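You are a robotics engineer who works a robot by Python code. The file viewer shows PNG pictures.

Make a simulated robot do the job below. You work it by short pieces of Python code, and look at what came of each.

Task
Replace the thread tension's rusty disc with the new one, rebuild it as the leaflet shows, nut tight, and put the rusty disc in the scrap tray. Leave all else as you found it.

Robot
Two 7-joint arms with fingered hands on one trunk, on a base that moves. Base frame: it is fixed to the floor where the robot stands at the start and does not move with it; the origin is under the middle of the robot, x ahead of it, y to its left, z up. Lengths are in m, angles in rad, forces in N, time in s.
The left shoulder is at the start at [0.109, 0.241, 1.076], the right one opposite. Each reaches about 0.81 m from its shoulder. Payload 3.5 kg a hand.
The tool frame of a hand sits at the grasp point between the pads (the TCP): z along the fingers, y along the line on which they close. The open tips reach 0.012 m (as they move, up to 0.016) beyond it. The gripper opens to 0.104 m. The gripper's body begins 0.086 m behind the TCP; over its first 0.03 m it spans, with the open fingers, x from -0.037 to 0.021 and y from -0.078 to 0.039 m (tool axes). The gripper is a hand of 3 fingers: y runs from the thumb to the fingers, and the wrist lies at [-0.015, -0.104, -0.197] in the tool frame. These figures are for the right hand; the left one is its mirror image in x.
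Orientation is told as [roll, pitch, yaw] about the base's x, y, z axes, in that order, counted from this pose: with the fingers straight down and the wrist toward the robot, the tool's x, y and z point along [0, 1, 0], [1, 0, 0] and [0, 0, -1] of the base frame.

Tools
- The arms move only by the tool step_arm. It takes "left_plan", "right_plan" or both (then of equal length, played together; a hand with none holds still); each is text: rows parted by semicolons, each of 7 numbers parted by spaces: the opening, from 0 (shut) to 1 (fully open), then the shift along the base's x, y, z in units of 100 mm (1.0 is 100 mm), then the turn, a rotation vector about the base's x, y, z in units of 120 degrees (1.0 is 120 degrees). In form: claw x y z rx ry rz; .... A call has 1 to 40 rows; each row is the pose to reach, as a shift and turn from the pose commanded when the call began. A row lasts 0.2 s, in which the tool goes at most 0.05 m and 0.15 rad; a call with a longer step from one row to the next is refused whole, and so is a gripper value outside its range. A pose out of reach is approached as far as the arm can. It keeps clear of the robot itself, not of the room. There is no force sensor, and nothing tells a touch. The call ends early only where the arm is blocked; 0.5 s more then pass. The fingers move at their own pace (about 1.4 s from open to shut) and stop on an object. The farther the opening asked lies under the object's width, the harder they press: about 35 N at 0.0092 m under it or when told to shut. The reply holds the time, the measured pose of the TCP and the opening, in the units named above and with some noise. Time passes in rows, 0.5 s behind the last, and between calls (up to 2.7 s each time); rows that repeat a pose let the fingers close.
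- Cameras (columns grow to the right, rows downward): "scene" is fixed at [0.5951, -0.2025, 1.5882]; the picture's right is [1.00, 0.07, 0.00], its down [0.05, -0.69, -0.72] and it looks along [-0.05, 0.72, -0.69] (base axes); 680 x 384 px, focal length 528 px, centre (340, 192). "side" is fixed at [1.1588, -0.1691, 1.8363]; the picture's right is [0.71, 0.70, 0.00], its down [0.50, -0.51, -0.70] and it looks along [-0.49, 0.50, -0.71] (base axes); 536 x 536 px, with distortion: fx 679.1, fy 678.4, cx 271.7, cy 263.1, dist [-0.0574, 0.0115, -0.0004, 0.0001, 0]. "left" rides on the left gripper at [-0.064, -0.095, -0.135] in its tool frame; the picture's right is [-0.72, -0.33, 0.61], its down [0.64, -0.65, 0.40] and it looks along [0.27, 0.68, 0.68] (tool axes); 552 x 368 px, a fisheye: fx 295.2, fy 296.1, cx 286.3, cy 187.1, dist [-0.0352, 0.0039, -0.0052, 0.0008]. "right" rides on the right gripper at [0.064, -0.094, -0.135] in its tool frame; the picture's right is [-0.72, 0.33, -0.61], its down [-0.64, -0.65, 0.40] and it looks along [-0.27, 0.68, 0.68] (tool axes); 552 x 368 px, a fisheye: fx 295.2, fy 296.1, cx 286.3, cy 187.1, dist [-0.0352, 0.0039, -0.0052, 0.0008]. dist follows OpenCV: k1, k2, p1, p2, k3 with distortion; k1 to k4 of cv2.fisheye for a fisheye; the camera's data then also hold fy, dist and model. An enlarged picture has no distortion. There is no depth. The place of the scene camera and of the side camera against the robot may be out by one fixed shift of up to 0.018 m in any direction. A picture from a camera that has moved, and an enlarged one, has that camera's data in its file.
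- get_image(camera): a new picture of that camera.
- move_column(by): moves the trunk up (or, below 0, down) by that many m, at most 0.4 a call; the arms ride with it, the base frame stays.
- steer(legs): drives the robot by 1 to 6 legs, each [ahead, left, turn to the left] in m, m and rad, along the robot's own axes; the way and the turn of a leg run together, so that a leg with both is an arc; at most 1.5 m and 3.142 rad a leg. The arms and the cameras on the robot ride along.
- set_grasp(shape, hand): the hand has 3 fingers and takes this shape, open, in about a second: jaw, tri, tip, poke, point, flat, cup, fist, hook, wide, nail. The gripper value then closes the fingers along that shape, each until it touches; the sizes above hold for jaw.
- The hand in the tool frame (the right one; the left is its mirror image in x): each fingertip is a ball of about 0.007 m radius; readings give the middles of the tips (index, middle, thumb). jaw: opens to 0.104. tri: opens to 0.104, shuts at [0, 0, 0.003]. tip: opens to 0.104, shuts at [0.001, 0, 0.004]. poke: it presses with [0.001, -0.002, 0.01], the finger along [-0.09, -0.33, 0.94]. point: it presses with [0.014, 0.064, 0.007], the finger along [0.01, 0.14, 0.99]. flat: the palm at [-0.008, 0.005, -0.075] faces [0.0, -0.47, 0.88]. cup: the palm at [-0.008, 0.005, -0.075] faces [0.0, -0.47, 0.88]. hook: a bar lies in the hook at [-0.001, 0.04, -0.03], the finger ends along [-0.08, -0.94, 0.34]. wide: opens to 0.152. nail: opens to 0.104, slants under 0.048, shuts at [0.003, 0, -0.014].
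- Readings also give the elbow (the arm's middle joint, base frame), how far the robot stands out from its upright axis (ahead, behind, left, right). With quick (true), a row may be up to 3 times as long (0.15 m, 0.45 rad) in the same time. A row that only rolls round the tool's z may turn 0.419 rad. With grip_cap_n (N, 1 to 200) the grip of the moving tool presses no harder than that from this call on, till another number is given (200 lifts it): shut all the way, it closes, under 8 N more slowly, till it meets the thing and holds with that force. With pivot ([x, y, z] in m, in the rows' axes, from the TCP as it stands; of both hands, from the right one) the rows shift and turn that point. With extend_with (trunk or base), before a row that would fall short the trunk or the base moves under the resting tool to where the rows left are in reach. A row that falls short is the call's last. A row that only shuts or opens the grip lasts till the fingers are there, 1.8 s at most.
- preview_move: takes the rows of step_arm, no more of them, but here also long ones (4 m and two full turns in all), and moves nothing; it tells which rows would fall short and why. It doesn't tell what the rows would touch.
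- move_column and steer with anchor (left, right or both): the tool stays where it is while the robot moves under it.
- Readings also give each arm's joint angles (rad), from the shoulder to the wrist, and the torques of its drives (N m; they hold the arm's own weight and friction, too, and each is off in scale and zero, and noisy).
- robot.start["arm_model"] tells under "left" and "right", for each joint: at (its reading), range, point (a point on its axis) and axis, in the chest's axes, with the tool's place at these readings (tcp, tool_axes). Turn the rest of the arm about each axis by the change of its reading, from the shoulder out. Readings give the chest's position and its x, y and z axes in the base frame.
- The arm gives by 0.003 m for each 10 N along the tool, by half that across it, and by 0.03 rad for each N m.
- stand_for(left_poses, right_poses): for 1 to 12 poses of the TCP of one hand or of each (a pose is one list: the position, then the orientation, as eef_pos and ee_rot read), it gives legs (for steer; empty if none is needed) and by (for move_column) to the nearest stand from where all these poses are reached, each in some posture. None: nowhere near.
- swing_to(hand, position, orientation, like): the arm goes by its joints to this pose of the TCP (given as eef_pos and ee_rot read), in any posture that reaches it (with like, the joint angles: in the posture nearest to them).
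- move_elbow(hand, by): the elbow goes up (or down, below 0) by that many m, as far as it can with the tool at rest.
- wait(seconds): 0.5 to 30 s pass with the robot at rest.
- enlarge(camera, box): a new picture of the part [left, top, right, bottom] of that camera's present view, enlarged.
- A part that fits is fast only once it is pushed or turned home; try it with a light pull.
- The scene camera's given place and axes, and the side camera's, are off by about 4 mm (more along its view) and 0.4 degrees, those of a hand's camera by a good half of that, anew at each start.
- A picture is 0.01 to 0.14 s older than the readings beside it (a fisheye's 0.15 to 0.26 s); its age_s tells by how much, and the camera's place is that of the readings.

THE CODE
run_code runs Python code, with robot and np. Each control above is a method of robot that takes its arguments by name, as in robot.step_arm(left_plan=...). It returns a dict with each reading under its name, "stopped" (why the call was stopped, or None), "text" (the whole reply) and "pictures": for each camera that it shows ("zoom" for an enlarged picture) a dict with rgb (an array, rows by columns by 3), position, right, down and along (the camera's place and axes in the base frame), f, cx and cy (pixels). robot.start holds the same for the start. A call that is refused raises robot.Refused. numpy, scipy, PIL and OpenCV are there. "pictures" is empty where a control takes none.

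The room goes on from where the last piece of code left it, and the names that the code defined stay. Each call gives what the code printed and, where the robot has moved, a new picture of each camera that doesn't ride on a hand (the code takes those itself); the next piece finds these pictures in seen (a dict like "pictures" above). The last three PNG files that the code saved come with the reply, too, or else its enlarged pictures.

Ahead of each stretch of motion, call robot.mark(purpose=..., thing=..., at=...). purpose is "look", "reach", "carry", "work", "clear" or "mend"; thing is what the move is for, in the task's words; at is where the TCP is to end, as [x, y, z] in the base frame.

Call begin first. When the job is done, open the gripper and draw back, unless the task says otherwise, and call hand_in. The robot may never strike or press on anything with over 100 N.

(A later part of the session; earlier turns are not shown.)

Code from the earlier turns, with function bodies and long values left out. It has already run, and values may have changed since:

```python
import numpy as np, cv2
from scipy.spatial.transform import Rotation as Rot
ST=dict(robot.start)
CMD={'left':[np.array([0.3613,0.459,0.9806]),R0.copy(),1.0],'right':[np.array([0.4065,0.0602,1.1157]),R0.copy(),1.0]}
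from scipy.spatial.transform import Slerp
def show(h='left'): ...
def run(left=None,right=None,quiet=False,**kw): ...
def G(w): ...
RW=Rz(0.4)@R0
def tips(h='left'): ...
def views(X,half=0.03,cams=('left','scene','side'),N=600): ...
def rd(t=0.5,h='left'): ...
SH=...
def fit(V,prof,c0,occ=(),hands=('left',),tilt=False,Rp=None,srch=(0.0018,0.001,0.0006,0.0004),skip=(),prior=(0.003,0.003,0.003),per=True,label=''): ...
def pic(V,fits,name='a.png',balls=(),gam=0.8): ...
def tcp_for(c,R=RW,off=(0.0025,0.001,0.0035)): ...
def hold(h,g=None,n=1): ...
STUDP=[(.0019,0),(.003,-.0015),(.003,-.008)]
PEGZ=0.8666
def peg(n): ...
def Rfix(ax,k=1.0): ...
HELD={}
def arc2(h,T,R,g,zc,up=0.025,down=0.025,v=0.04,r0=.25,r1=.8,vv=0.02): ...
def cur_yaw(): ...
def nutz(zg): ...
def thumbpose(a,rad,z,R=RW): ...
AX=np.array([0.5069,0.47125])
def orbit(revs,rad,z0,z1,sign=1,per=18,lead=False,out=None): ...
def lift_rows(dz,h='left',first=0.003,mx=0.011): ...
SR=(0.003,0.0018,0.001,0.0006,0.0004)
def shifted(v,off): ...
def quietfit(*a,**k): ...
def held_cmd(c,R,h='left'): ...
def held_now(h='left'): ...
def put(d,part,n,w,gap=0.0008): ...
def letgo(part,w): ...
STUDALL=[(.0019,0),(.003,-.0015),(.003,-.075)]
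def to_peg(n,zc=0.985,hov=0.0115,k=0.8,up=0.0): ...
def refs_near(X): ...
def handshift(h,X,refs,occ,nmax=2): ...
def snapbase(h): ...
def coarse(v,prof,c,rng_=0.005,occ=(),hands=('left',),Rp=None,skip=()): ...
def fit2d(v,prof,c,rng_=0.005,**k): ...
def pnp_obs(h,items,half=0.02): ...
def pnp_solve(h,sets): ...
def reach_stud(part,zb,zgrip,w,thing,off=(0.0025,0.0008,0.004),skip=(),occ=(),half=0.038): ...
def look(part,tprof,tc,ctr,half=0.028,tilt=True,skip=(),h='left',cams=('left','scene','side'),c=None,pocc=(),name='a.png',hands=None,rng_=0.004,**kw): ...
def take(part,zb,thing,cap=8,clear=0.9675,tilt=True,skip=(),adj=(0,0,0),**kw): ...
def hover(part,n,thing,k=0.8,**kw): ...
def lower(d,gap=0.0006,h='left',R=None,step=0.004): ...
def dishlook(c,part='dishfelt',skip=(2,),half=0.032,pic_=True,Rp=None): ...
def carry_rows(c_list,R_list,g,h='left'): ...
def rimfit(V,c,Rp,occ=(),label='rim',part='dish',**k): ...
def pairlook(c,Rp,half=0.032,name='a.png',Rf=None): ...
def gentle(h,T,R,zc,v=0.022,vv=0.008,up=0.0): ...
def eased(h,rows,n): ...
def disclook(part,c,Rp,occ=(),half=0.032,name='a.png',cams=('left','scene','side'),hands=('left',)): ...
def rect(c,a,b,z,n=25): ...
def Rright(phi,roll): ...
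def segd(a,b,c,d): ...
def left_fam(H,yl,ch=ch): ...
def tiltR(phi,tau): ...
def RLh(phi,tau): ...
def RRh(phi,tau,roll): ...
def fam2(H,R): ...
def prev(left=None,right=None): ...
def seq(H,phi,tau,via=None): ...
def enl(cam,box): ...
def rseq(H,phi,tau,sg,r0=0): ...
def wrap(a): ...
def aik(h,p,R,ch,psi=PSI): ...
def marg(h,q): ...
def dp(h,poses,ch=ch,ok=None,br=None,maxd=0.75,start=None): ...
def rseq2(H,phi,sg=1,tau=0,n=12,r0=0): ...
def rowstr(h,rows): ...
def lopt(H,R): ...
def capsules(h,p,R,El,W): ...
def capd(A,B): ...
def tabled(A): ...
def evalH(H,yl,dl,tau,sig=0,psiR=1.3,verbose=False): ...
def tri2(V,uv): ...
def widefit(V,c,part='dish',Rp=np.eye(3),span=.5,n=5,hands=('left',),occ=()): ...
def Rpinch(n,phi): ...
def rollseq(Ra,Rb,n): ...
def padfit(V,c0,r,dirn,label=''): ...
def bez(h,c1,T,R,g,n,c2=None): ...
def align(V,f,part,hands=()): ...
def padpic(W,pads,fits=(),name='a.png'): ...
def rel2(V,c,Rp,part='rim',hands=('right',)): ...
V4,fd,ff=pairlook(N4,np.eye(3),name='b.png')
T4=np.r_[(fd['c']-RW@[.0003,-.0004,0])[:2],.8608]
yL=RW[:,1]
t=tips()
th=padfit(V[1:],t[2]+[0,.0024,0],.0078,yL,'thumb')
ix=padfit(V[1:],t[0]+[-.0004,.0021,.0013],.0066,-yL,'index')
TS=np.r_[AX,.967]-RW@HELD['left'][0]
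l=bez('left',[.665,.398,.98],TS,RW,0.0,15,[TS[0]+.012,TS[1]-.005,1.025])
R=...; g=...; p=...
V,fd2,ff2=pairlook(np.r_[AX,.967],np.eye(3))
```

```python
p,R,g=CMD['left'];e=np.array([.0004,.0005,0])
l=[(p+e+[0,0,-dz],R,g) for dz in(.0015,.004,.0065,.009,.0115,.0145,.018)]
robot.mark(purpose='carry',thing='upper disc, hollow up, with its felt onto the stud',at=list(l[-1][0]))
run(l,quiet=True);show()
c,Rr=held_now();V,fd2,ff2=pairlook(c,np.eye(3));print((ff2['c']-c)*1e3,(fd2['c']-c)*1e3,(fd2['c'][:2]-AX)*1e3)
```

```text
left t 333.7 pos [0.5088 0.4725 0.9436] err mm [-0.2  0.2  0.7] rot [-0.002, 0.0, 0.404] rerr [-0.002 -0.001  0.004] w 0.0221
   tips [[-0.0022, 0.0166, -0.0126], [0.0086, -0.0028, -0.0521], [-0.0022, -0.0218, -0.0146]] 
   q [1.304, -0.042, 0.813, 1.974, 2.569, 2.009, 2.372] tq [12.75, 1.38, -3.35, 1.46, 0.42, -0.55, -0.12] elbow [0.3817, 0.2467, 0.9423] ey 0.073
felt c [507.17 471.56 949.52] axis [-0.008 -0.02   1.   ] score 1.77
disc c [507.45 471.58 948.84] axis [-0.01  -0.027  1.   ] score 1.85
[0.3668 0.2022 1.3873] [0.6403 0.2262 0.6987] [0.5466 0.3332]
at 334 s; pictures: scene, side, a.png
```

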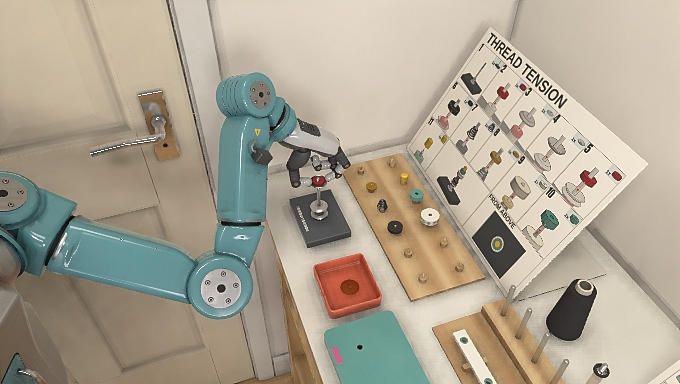

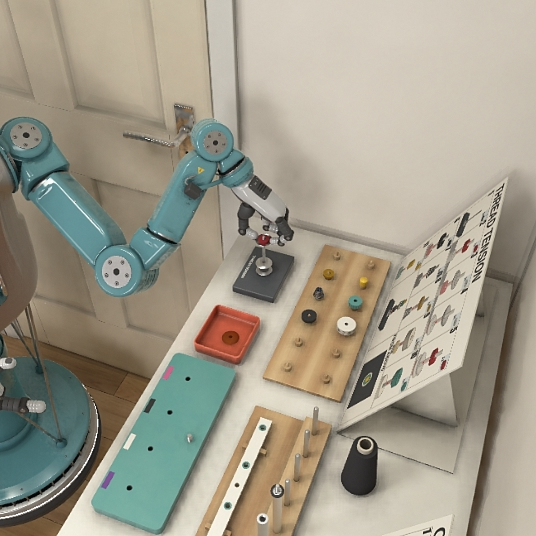

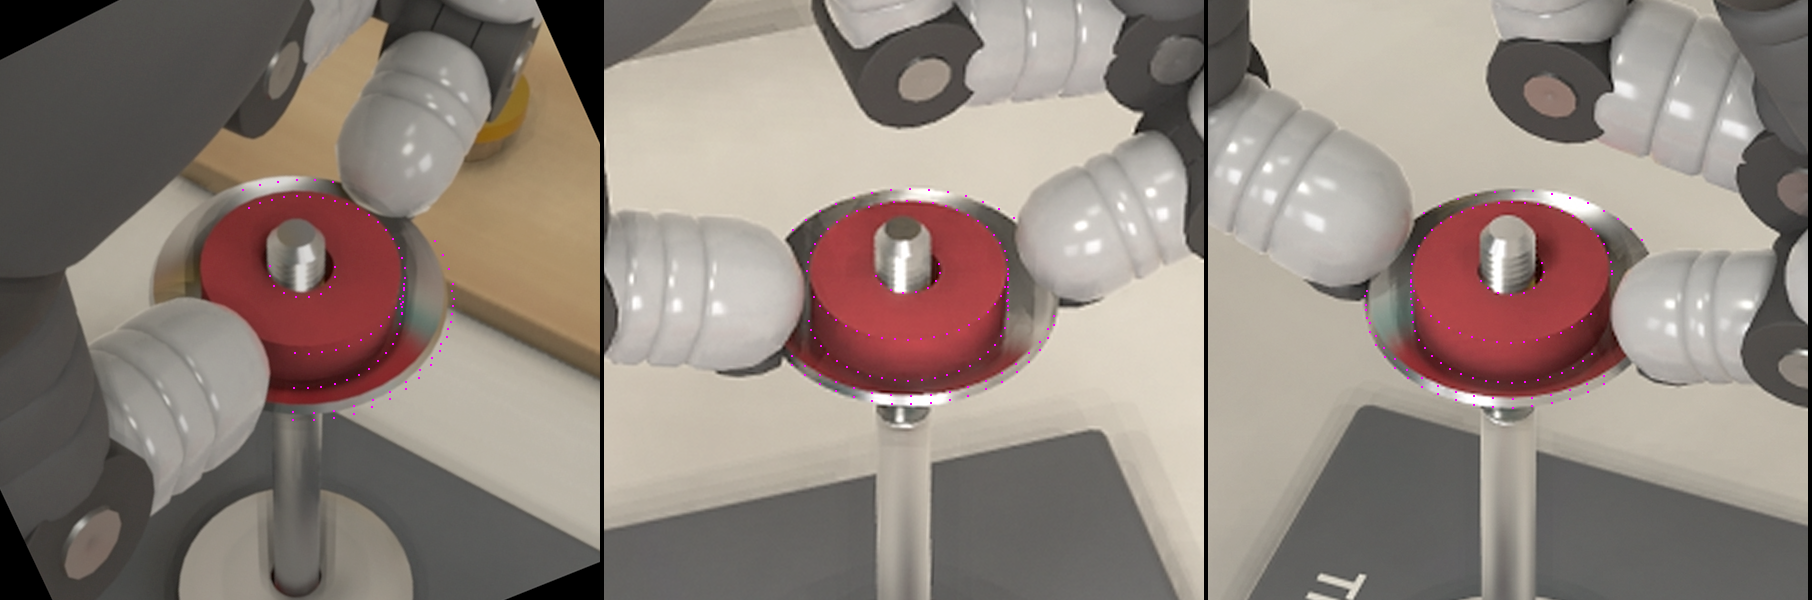

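```python
p,R,g=CMD['left'];xL=R[:,0];Rt=Rot.from_rotvec(0.055*np.cross([0,0,1.],xL)).as_matrix()@R
off=HELD['left'][0]+[0,0,-.002];hole=p+R@off+[-.0003,-.0001,0];sl=Slerp([0,1],Rot.from_matrix(np.array([R,Rt])))
l=[]
for s,dz in((.5,.002),(1,.006),(1,.013),(1,.021),(1,.029),(1,.037),(1,.043),(1,.047),(1,.0495)):
    Rs=sl(s).as_matrix();l.append((hole-[0,0,dz]-Rs@off,Rs,g))
print(l[-1][0])
robot.mark(purpose='carry',thing='upper disc, hollow up, with its felt onto the stud',at=list(l[-1][0]))
run(l,quiet=True);show()
robot.mark(purpose='clear',thing='upper disc with its felt',at=list(l[-1][0]))
run(hold('left',G(.042)),quiet=True)
V,fd2,ff2=pairlook(np.r_[AX,.8933],np.eye(3))
```

```text
[0.5089 0.4718 0.8934]
left t 336.5 pos [0.508  0.4735 0.8949] err mm [-0.9  1.7  1.5] rot [-0.059, 0.001, 0.403] rerr [-0.004 -0.001  0.003] w 0.0221
   tips [[-0.0022, 0.0166, -0.0126], [0.0086, -0.0028, -0.0521], [-0.0022, -0.0218, -0.0146]] 
   q [1.143, -0.026, 0.848, 1.991, 2.763, 1.974, 2.475] tq [11.84, 1.89, -3.34, 2.38, 0.52, -0.54, -0.09] elbow [0.3565, 0.2536, 0.9017] ey 0.089
felt c [506.83 471.5  894.32] axis [-0.02   0.029  0.999] score 1.77
disc c [506.98 471.89 893.19] axis [-0.013  0.026  1.   ] score 1.86
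at 339 s; pictures: scene, side, a.png
```

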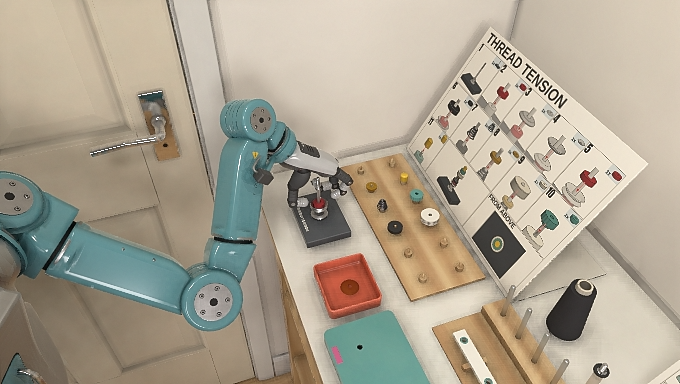

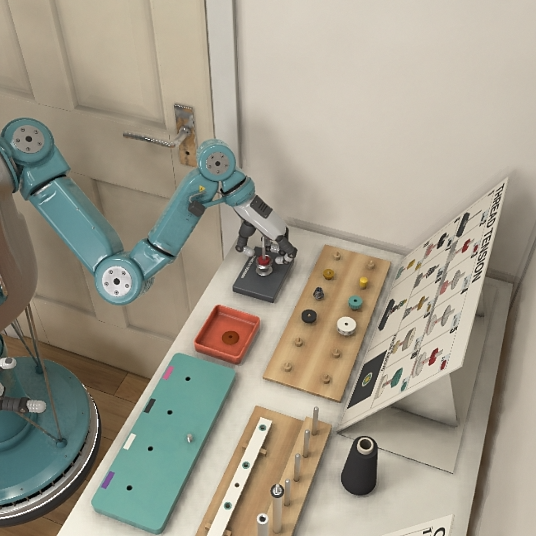

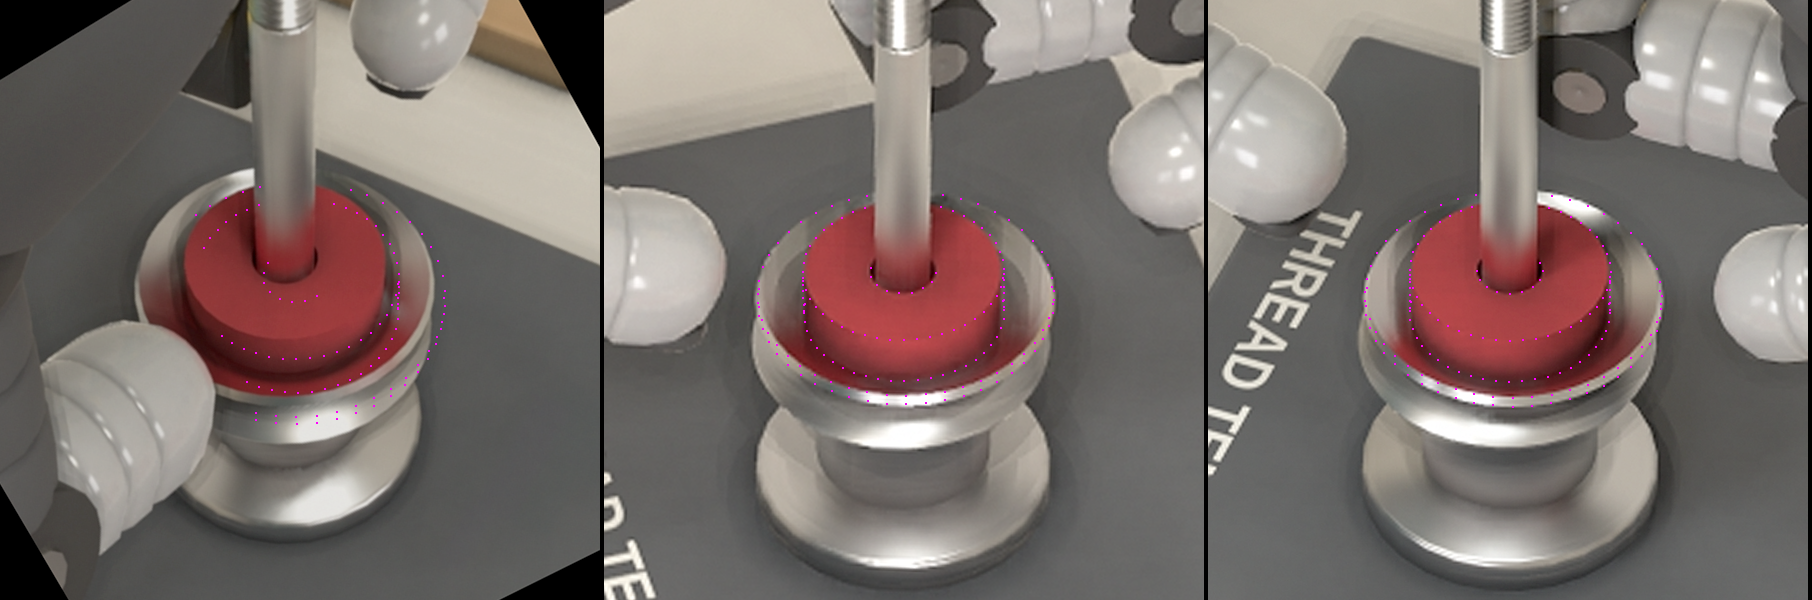

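```python
BIAS=np.array([.0004,.0019,.0005])
def onpeg(part,n,name='b.png',skip=(),hands=('left',)):
    V=views(peg(n)+[0,0,.005],.028,('scene','side'));f=fit(V,SH[part],peg(n),tilt=False,label=part+' on peg',srch=SR,prior=(.001,.001,.001),skip=skip,hands=hands,per=False);pic(V,[f],name);print('  ',np.round((f['c']-peg(n))*1e3,2));return f
fb=onpeg('black','N3')
TB=tcp_for(np.r_[fb['c'][:2],PEGZ+.0045],RW,(.0025,.001,.004))-BIAS;print(TB)
l=arc2('left',TB+[0,0,.035],RW,G(.042),0.985,up=0.07,down=0.02,v=0.04,vv=0.014)
robot.mark(purpose='reach',thing='black washer',at=list(TB))
run(l,quiet=True)
r=robot.set_grasp(shape='jaw',hand='left');ST.update(r);CMD['left'][2]=1.0
l=[(TB+[0,0,dz],RW,G(w)) for dz,w in((.033,.09),(.029,.076),(.024,.062),(.018,.05),(.012,.042),(.007,.042),(.003,.042),(0,.042))]
run(l,quiet=True,grip_cap_n=200);rd()
V=views(fb['c']+[0,0,.004],.036);pic(V,[fb],'a.png',balls=tips());print([np.round(RW.T@(t+BIAS-fb['c'])*1000,1) for t in tips()])
```

```text
black on peg c [647.96 446.89 866.91] axis  inl 96% 
   [-0.38 -0.45  0.31]
[0.6476 0.4423 0.8746]
left t 347.3 pos [0.6474 0.443  0.8758] err mm [-0.2  0.7  1.2] rot [-0.005, -0.002, 0.403] rerr [-0.004 -0.004  0.003] w 0.0404
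   tips [[-0.0063, 0.0284, 0.0052], [0.0106, 0.0278, 0.0045], [0.0003, -0.0294, 0.0028]] 
   q [1.236, -0.028, 0.663, 1.466, 2.705, 1.597, 2.787] tq [15.38, 2.19, -2.87, 2.83, 0.36, -0.61, -0.04] elbow [0.3739, 0.2505, 0.9252] ey 0.079
[array([-8. , 27.5, -4.3]), array([ 8.9, 26.9, -4.9]), array([ -1.6, -30.3,  -6.5])]
at 348 s; pictures: scene, side, b.png, a.png
```

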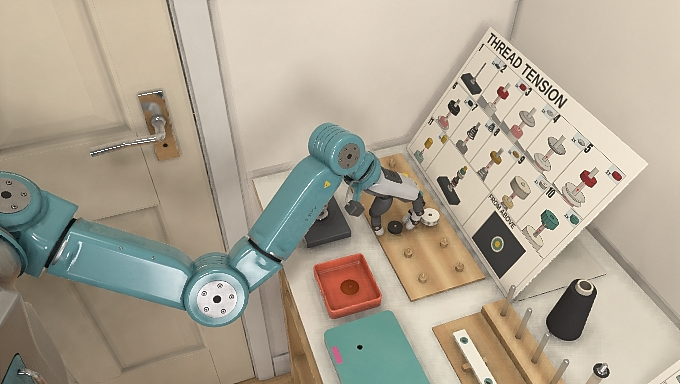

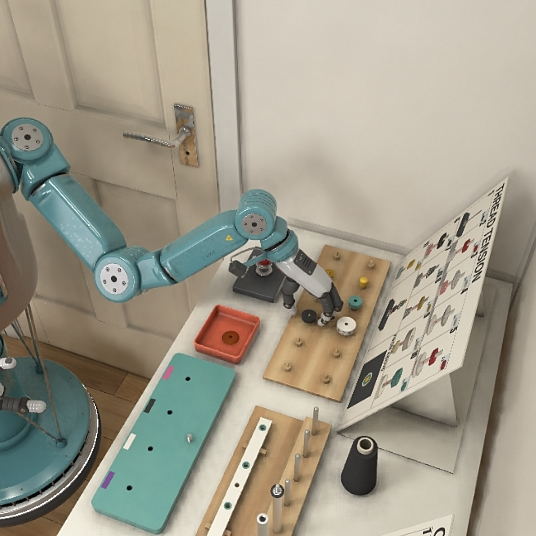

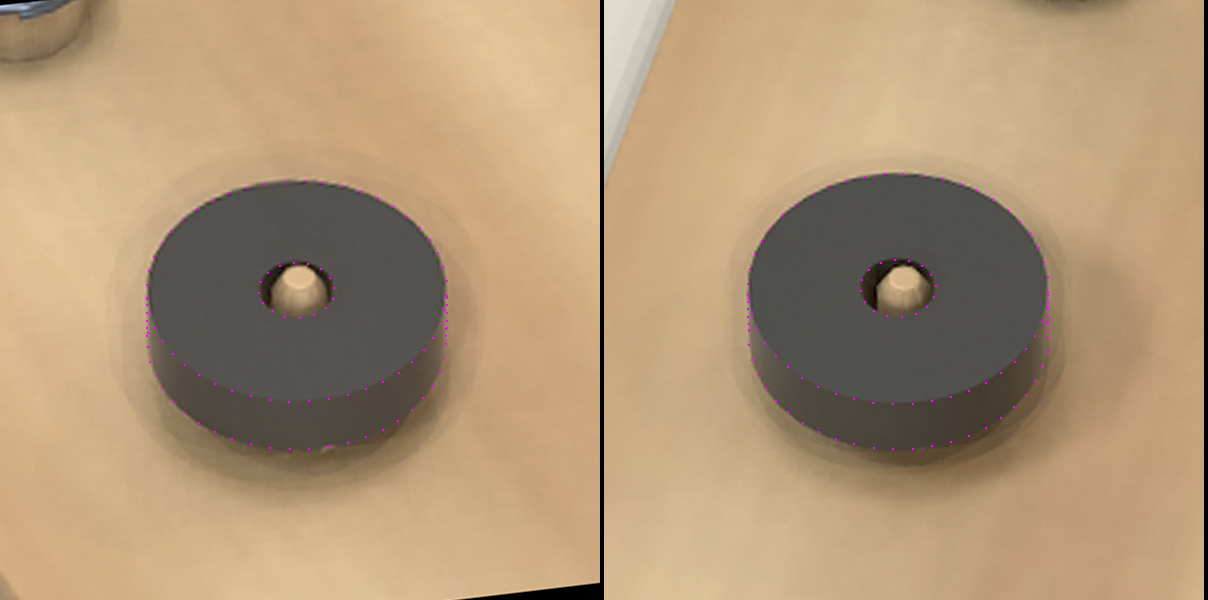

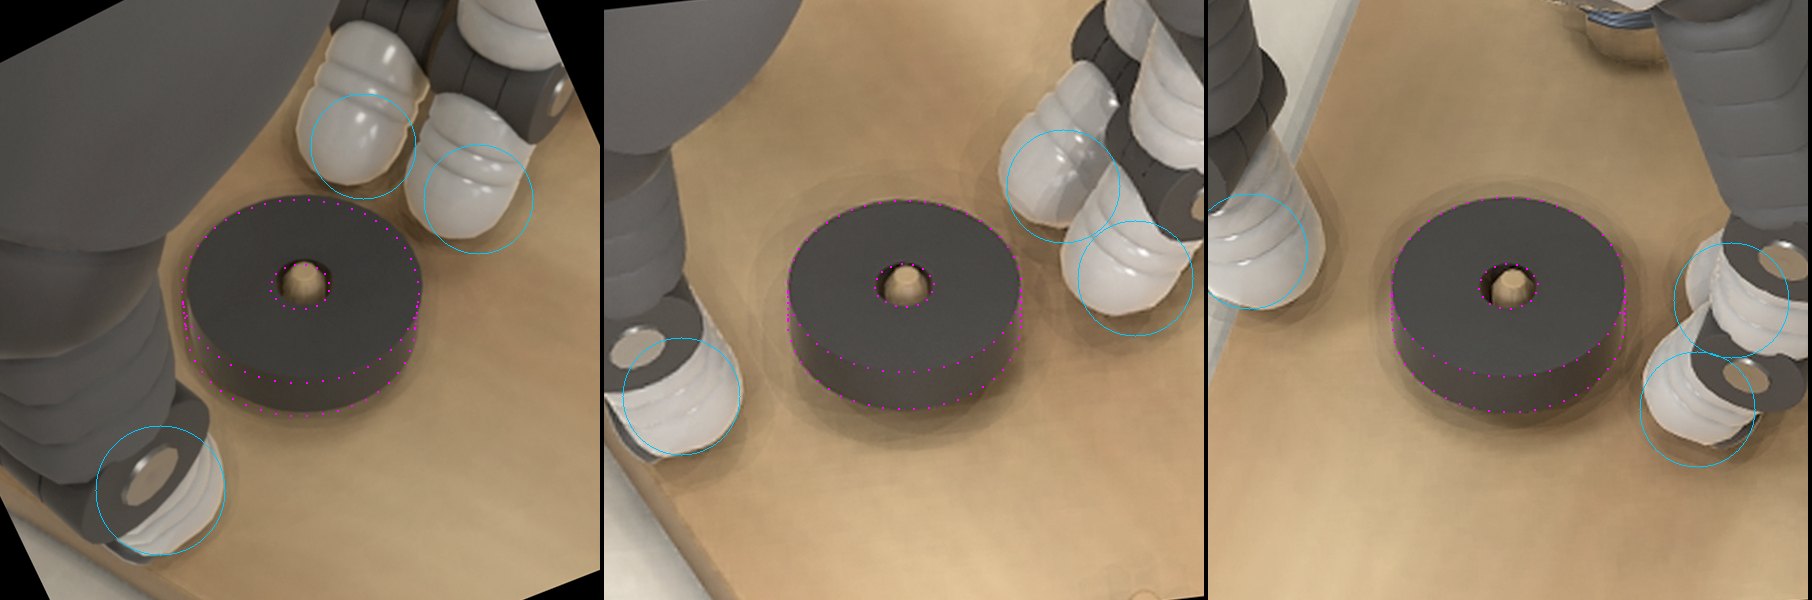

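```python
STUDT=np.r_[AX,.961]
def fetch(part,c,thing,cap,wexp,adj=(0,0,0),hov=.0055,skip=(),n=15,Rt=None,tilt=True):
    p,R,g=CMD['left'];p=p+adj;robot.mark(purpose='reach',thing=thing,at=list(p))
    run(([(p,R,g)] if np.any(adj) else [])+[(p,R,0.0)],quiet=True,grip_cap_n=cap);w=ST['left_width'];print('grip w',w,ST['left_fingertips'])
    if abs(w-wexp)>0.004: print('unexpected width');return None,None,None
    held_cmd(c,np.eye(3));HELD['left']=(HELD['left'][0]+[-.0007,-.0011,0],HELD['left'][1]);Rt=R if Rt is None else Rt
    TS=STUDT+[0,0,hov+.001]-Rt@HELD['left'][0];up_=[(p+[0,0,z],R,0.0) for z in(.003,.008,.015)]
    sv_=CMD['left'];CMD['left']=list(up_[-1]);d=TS-p
    l=bez('left',p+[.03*d[0],.03*d[1],.12],TS,Rt,0.0,n,TS+[-.06*d[0],-.06*d[1],.06]);CMD['left']=sv_
    l=[x for x in l if x[0][2]>p[2]+.022 or x is l[-1]]
    robot.mark(purpose='carry',thing=thing+' onto the stud',at=list(TS))
    run(up_+l,quiet=True);rd()
    return look(part,STUDP,STUDT,STUDT+[0,0,.008],0.032,tilt=tilt,skip=skip)
W,f,d=fetch('black',fb['c'],'black washer',6,.025,adj=(0,0,-.0015))
```

```text
grip w 0.023 [[-0.0051, 0.0178, 0.004], [0.0116, 0.0163, 0.004], [0.0009, -0.0177, 0.0026]]
  in tool [4.09 2.11 6.19] [ 0.  0. -1.]
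left t 353.9 pos [0.5069 0.469  0.9727] err mm [-0.4  1.3 -1. ] rot [-0.002, 0.002, 0.403] rerr [-0.003  0.001  0.003] w 0.0214
   tips [[-0.0063, 0.0168, 0.004], [0.0116, 0.0163, 0.004], [0.0, -0.0192, 0.0039]] 
   q [1.449, -0.093, 0.848, 1.963, 2.403, 2.004, 2.271] tq [13.31, 1.52, -4.21, 0.31, 0.47, -0.43, -0.08] elbow [0.3955, 0.2346, 0.9827] ey 0.056
fixed cams c [505.55 471.62 966.58] axis [ 0.019 -0.005  1.   ] inl 96%  scene(0.03,0.08|96% 88) side(0.03,-0.08|95% 88)
  hand cam off [-0.36 -1.68] 3-view [-0.04  0.03 -0.05] [ 0.023 -0.001  1.   ]
  in tool [ 4.3  -0.12  7.16] [-0.01   0.021 -1.   ]
  part-target mm [-1.39  0.4   5.53]
at 355 s; pictures: scene, side, a.png
```

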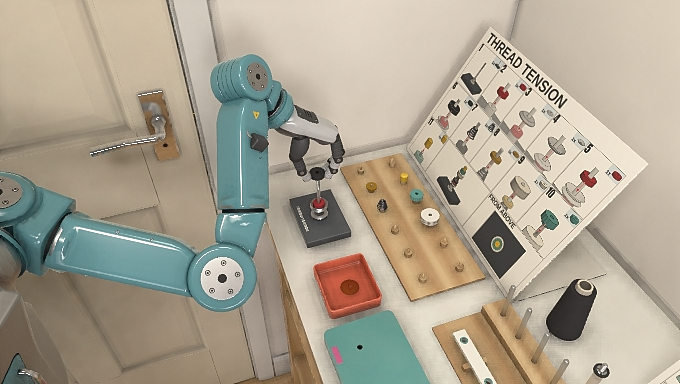

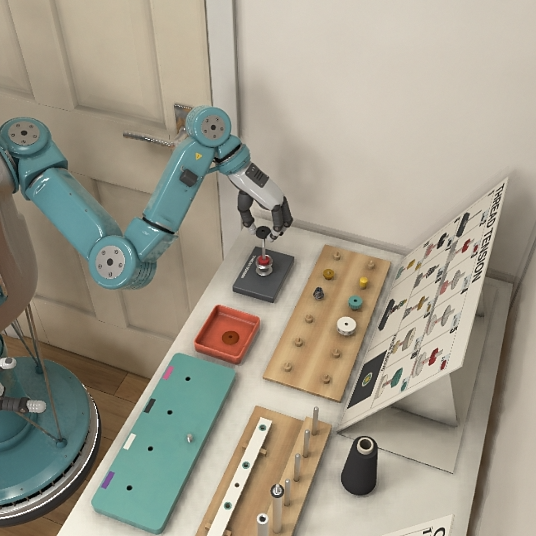

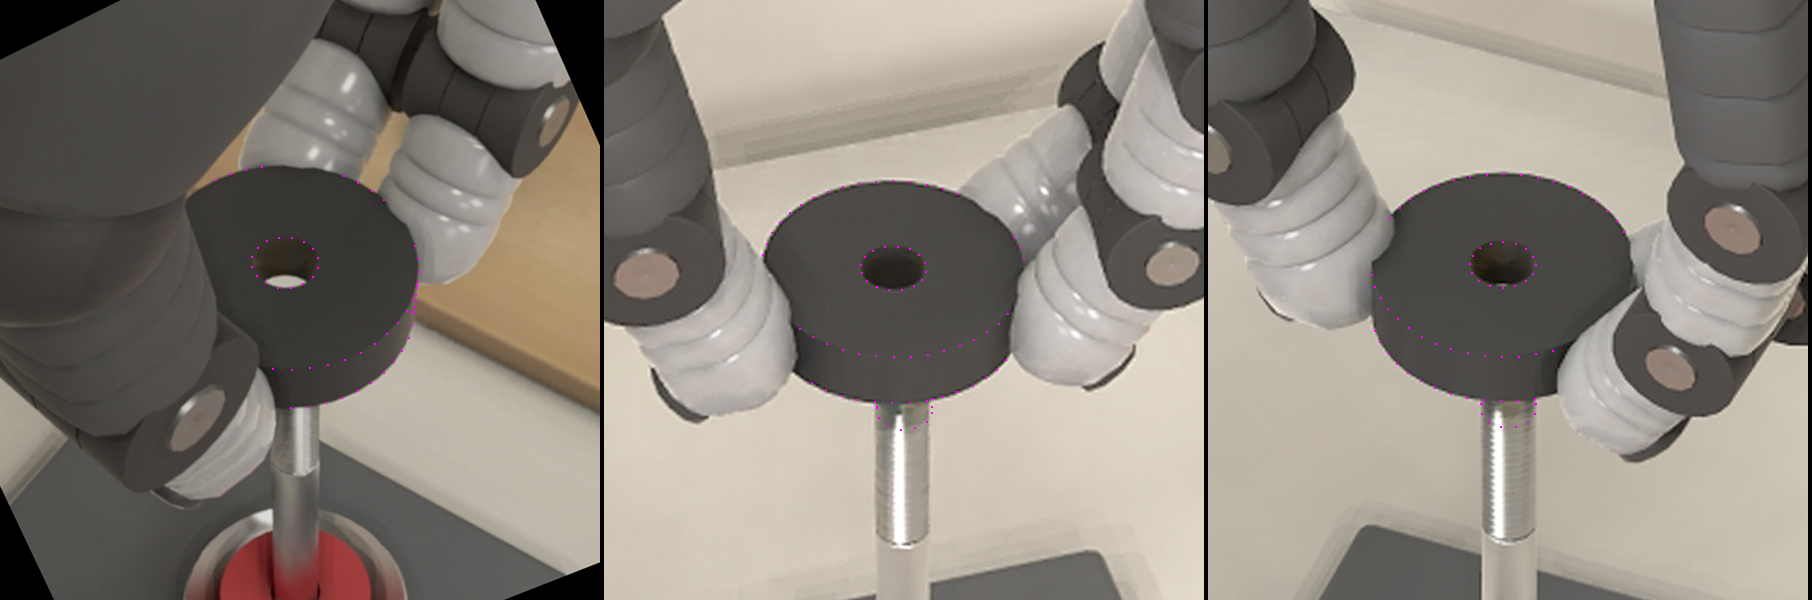

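```python
STO_=[(STUDALL,STUDT)]
def thread(part,d,thing,zend,depth=.009,skip=(),wopen=None,tol=.0016,R=None,fast=.011):
    p,Rc,g=CMD['left'];R=Rc if R is None else R;c,_=held_now();tot=d[2]+depth;n=int(np.ceil(tot/.0028));o=HELD['left'][0]
    l=[(np.r_[AX,c[2]-tot*s]-R@o,R,g) for s in np.r_[.08,np.linspace(0,1,n+1)[1:]] if s>=.08]
    robot.mark(purpose='carry',thing=thing+' onto the stud',at=list(np.r_[AX,zend]-R@o))
    run(l,quiet=True);c,Rr=held_now();V=views(c+[0,0,.005],.032,('scene','side'))
    f=fit(V,SH[part],c,Rp=Rr,tilt=True,occ=STO_,skip=skip,per=False,srch=SR,label='threaded');pic(V,[f],'b.png');e=f['c']-c;print('  off',np.round(e*1e3,2),'w',ST['left_width'])
    if np.abs(e).max()>tol or np.linalg.norm(f['R'][:2,2])>.09: print('CHECK');return False
    p,R,g=CMD['left'];dz=f['c'][2]-zend;z=[];s=.004;k=0
    while k<dz-1e-6: k=min(dz,k+min(s,.0025+.5*(dz-k)));z.append(k);s=min(fast,s*1.5)
    if z: run([(p+[-.6*e[0],-.6*e[1],-a],R,g) for a in z],quiet=True);show()
    if wopen:
        robot.mark(purpose='clear',thing=thing,at=list(CMD['left'][0]));run(hold('left',G(wopen)),quiet=True)
    return True
def seated(part,z,skip=(),name='a.png',occ=()):
    V=views(np.r_[AX,z+.003],.036);f=fit(V[1:],SH[part],np.r_[AX,z],tilt=True,occ=STO_+list(occ),skip=skip,per=False,srch=SR,label=part+' seated',prior=(.001,.001,.003));pic(V,[f],name);return f
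if thread('black',d,'black washer',.9032,wopen=.038): f=seated('black',.9004)
```

```text
threaded c [507.33 471.18 953.57] axis [0.004 0.    1.   ] inl 92% 
  off [ 0.43 -0.07  1.57] w 0.0213
left t 359.1 pos [0.509  0.467  0.9084] err mm [ 0.6 -0.4 -0.4] rot [-0.001, 0.003, 0.404] rerr [-0.002  0.002  0.004] w 0.0215
   tips [[-0.0063, 0.0168, 0.004], [0.0116, 0.0163, 0.004], [-0.0009, -0.0186, 0.0025]] 
   q [1.155, -0.026, 0.778, 2.009, 2.704, 1.995, 2.475] tq [11.51, 1.73, -2.85, 1.02, 0.66, -0.29, 0.0] elbow [0.3592, 0.2552, 0.9036] ey 0.090
black seated c [506.89 471.26 900.43] axis [-0.001 -0.004  1.   ] inl 95%
at 361 s; pictures: scene, side, b.png, a.png
```

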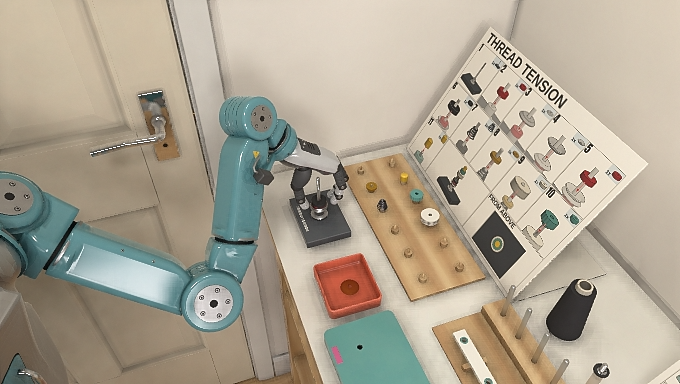

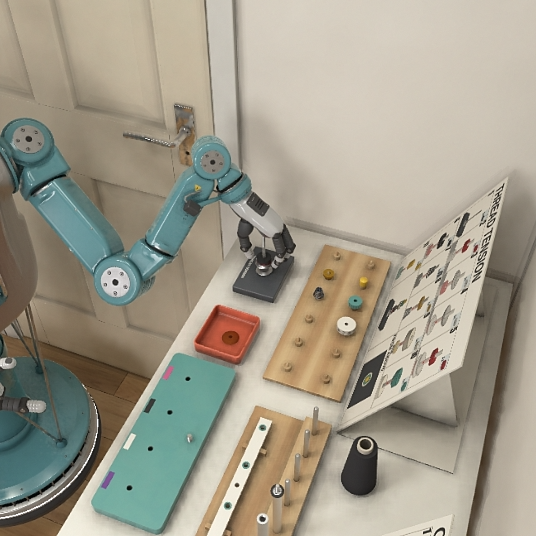

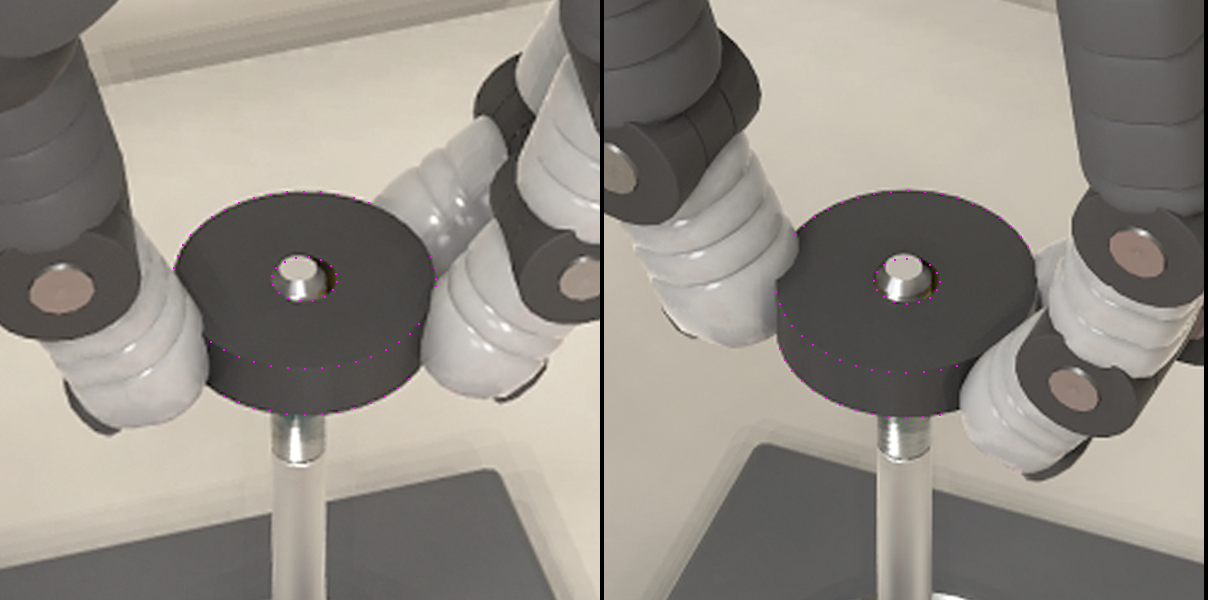

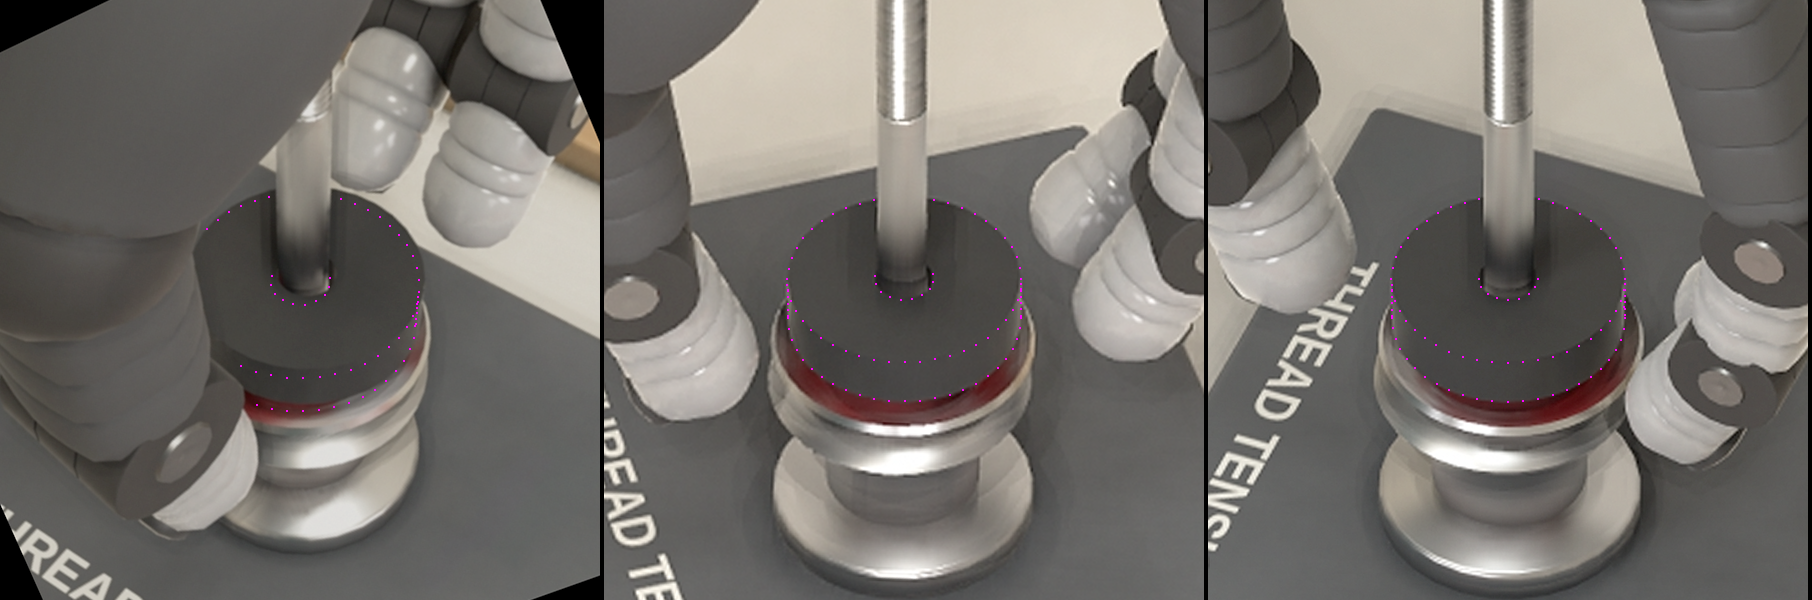

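```python
fs=onpeg('spring','N2')
def reach_peg(f,zgrip,w,thing,off=(.0025,.001,.004),R=RW,half=.034):
    T=tcp_for(np.r_[f['c'][:2],PEGZ+zgrip],R,off)-BIAS;p=CMD['left'][0]
    l=arc2('left',T,R,G(w),0.992,up=max(0.01,0.978-p[2]),down=0.05,v=0.04,vv=0.012)
    robot.mark(purpose='reach',thing=thing,at=list(T));run(l,quiet=True,grip_cap_n=200);rd()
    V=views(f['c']+[0,0,.006],half);pic(V,[f],'a.png',balls=[t+BIAS for t in tips()]);print([np.round(R.T@(t+BIAS-f['c'])*1000,1) for t in tips()]);return V
V=reach_peg(fs,.008,.033,'spring')
```

```text
spring on peg c [623.79 500.6  866.47] axis  inl 89% 
   [-1.23  0.01 -0.13]
left t 366.9 pos [0.624  0.4971 0.8787] err mm [0.6 1.1 0.6] rot [0.003, 0.001, 0.4] rerr [ 0.002  0.002 -0.   ] w 0.0334
   tips [[-0.0059, 0.0233, 0.0053], [0.0108, 0.0241, 0.0044], [-0.0002, -0.0245, 0.0034]] 
   q [1.356, -0.023, 0.908, 1.45, 2.59, 1.552, 2.543] tq [14.96, 1.68, -4.06, 1.88, 0.49, -0.54, -0.09] elbow [0.3887, 0.2553, 0.9565] ey 0.078
[array([-7.6, 23.2, -7.4]), array([ 9.1, 24. , -8.3]), array([ -1.9, -24.6,  -9.4])]
at 367 s; pictures: scene, side, b.png, a.png
```

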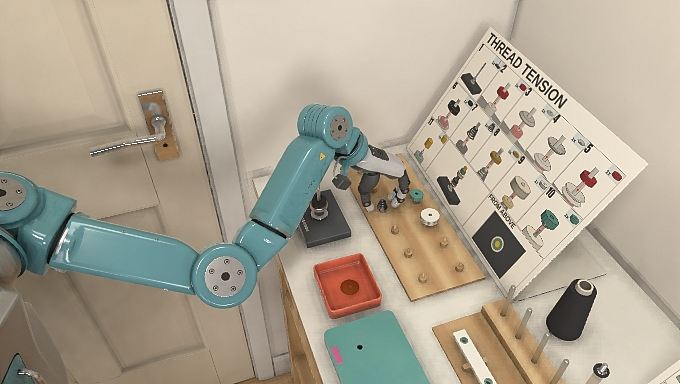

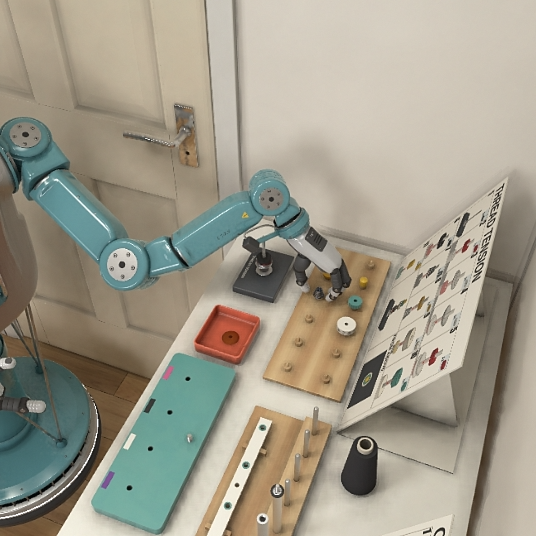

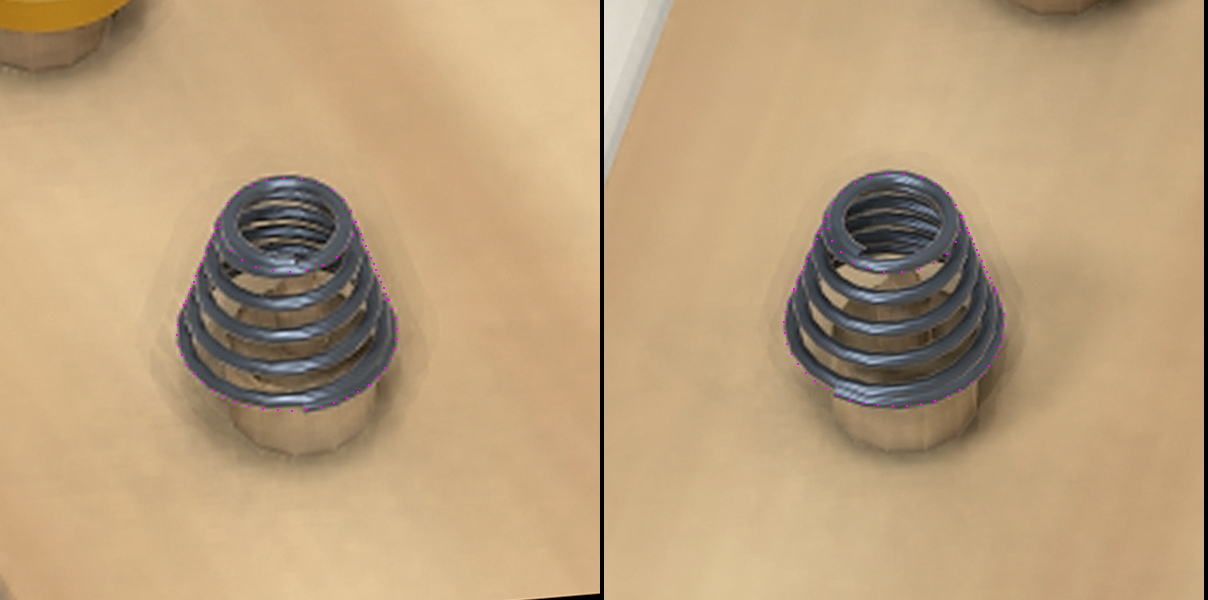

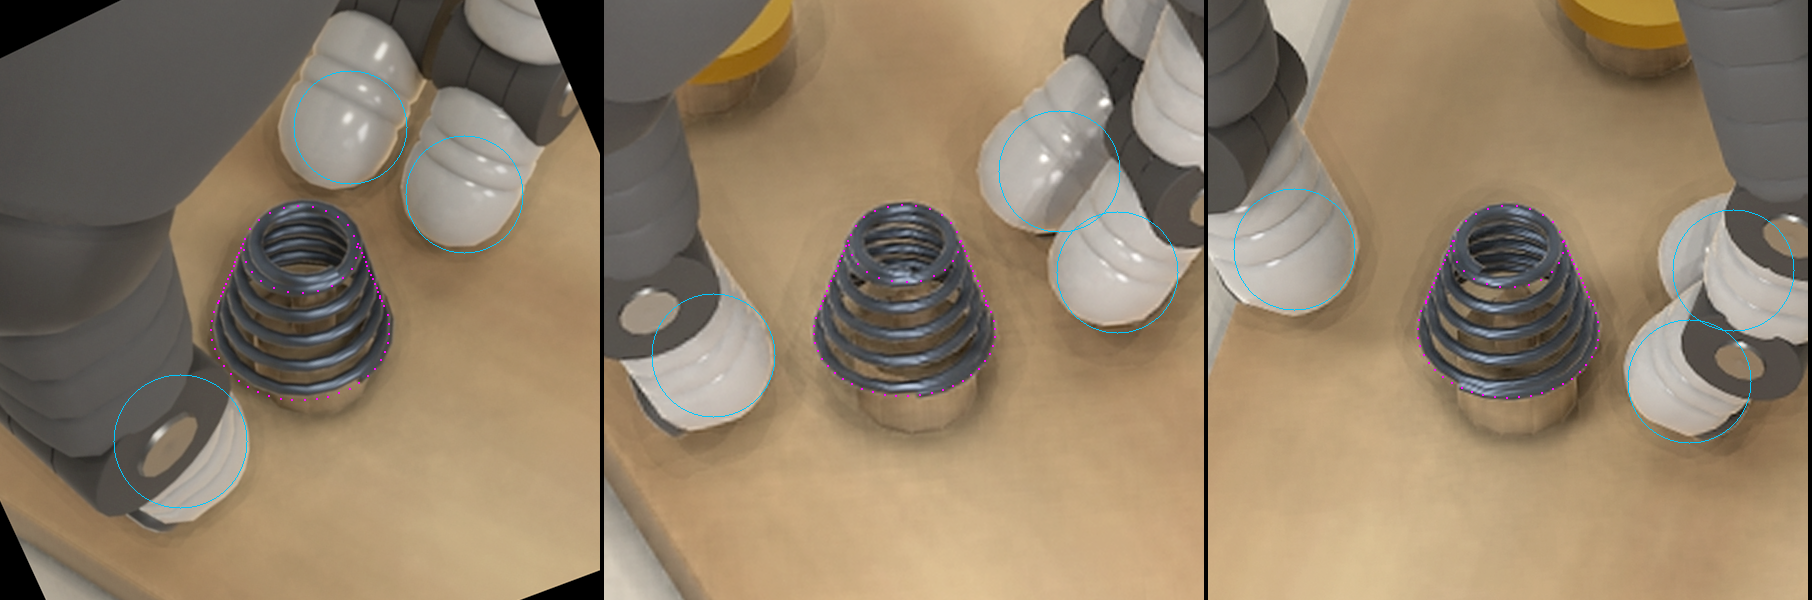

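```python
W,f,d=fetch('spring',fs['c'],'spring',5,.012,n=14)
```

```text
grip w 0.011 [[-0.0056, 0.0132, 0.0038], [0.0107, 0.0106, 0.0039], [-0.0002, -0.0143, 0.0033]]
  in tool [ 4.09  2.11 11.63] [ 0.  0. -1.]
left t 373.6 pos [0.5072 0.4673 0.9798] err mm [-0.1 -0.4  0.7] rot [0.003, 0.002, 0.402] rerr [0.002 0.003 0.002] w 0.0106
   tips [[-0.0063, 0.0117, 0.0041], [0.0123, 0.0092, 0.0044], [-0.0002, -0.0143, 0.0033]] 
   q [1.461, -0.091, 0.836, 1.958, 2.395, 2.007, 2.272] tq [13.41, 0.74, -4.14, 0.19, 0.43, -0.45, -0.08] elbow [0.3962, 0.2341, 0.9871] ey 0.055
fixed cams c [506.44 470.84 967.08] axis [ 0.035 -0.051  0.998] inl 82%  scene(0.02,0.06|78% 69) side(0.02,-0.06|87% 62)
  hand cam off [-0.35 -0.87] 3-view [ 0.46 -0.4   0.08] [ 0.003 -0.028  1.   ]
  in tool [ 2.65  0.69 11.96] [-0.027 -0.008 -1.   ]
  part-target mm [-0.01 -0.81  6.17]
at 374 s; pictures: scene, side, a.png
```

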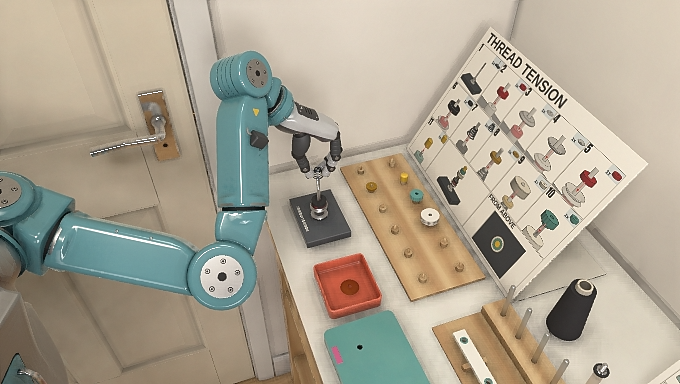

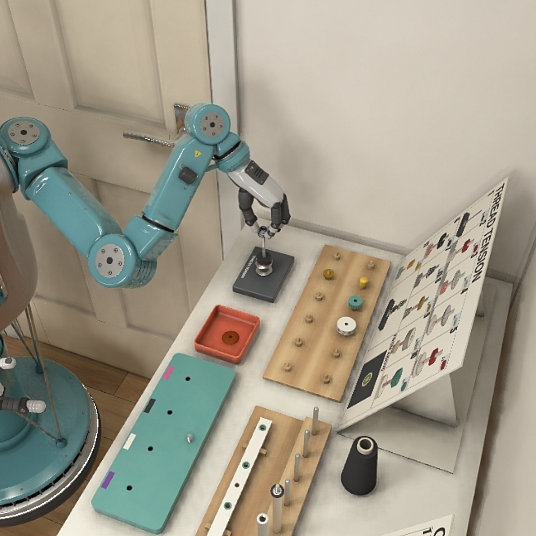

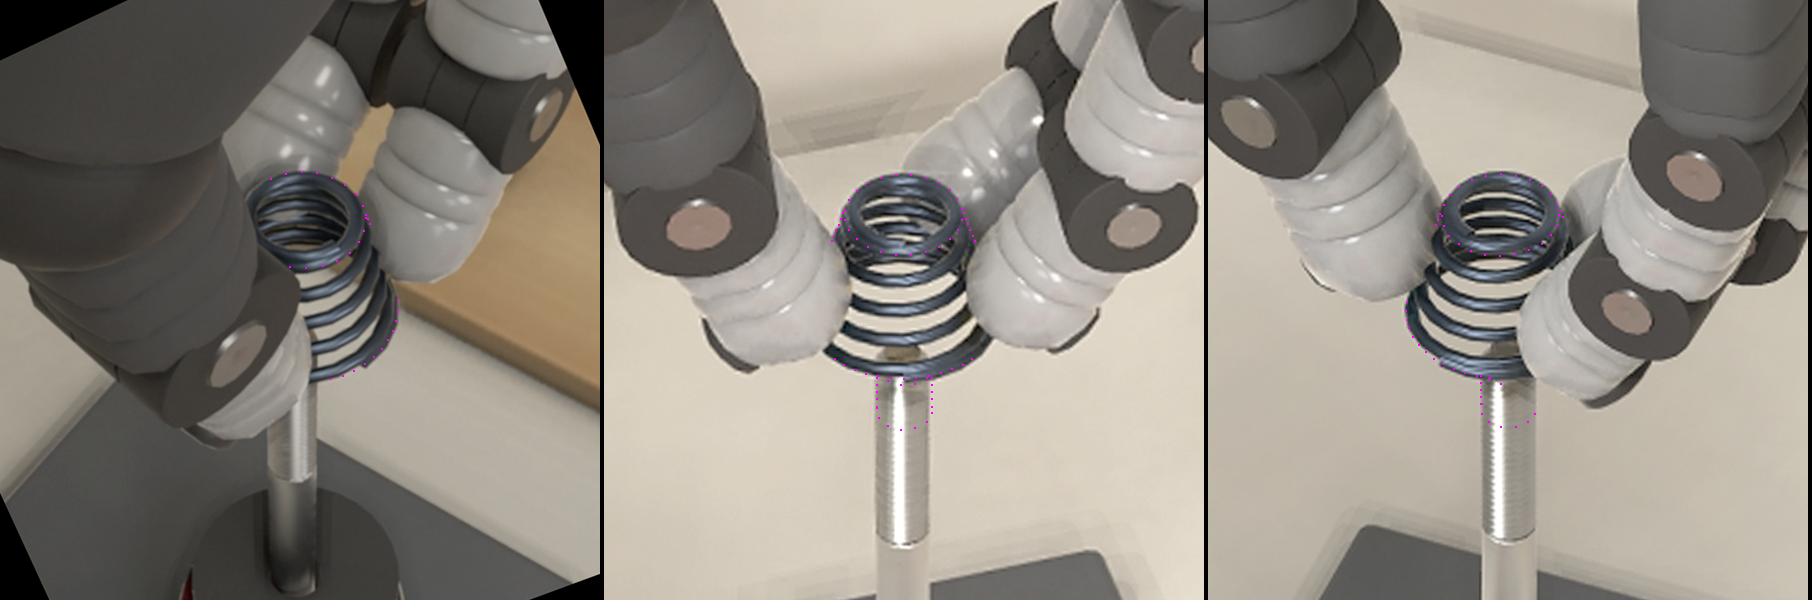

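```python
ax=np.array([.015,-.036,1]);ax/=np.linalg.norm(ax);R=CMD['left'][1];HELD['left']=(HELD['left'][0]+R.T@[-.0002,.0002,0],R.T@ax)
if thread('spring',d,'spring',.9092,depth=.018,wopen=.033,R=Rfix(ax,.85)@R,tol=.002): f=seated('spring',.907)
```

```text
threaded c [506.63 471.36 942.1 ] axis [-0.029  0.099  0.995] inl 72% 
  off [-0.27  0.11 -0.9 ] w 0.0087
CHECK
at 377 s; pictures: scene, side, b.png
```

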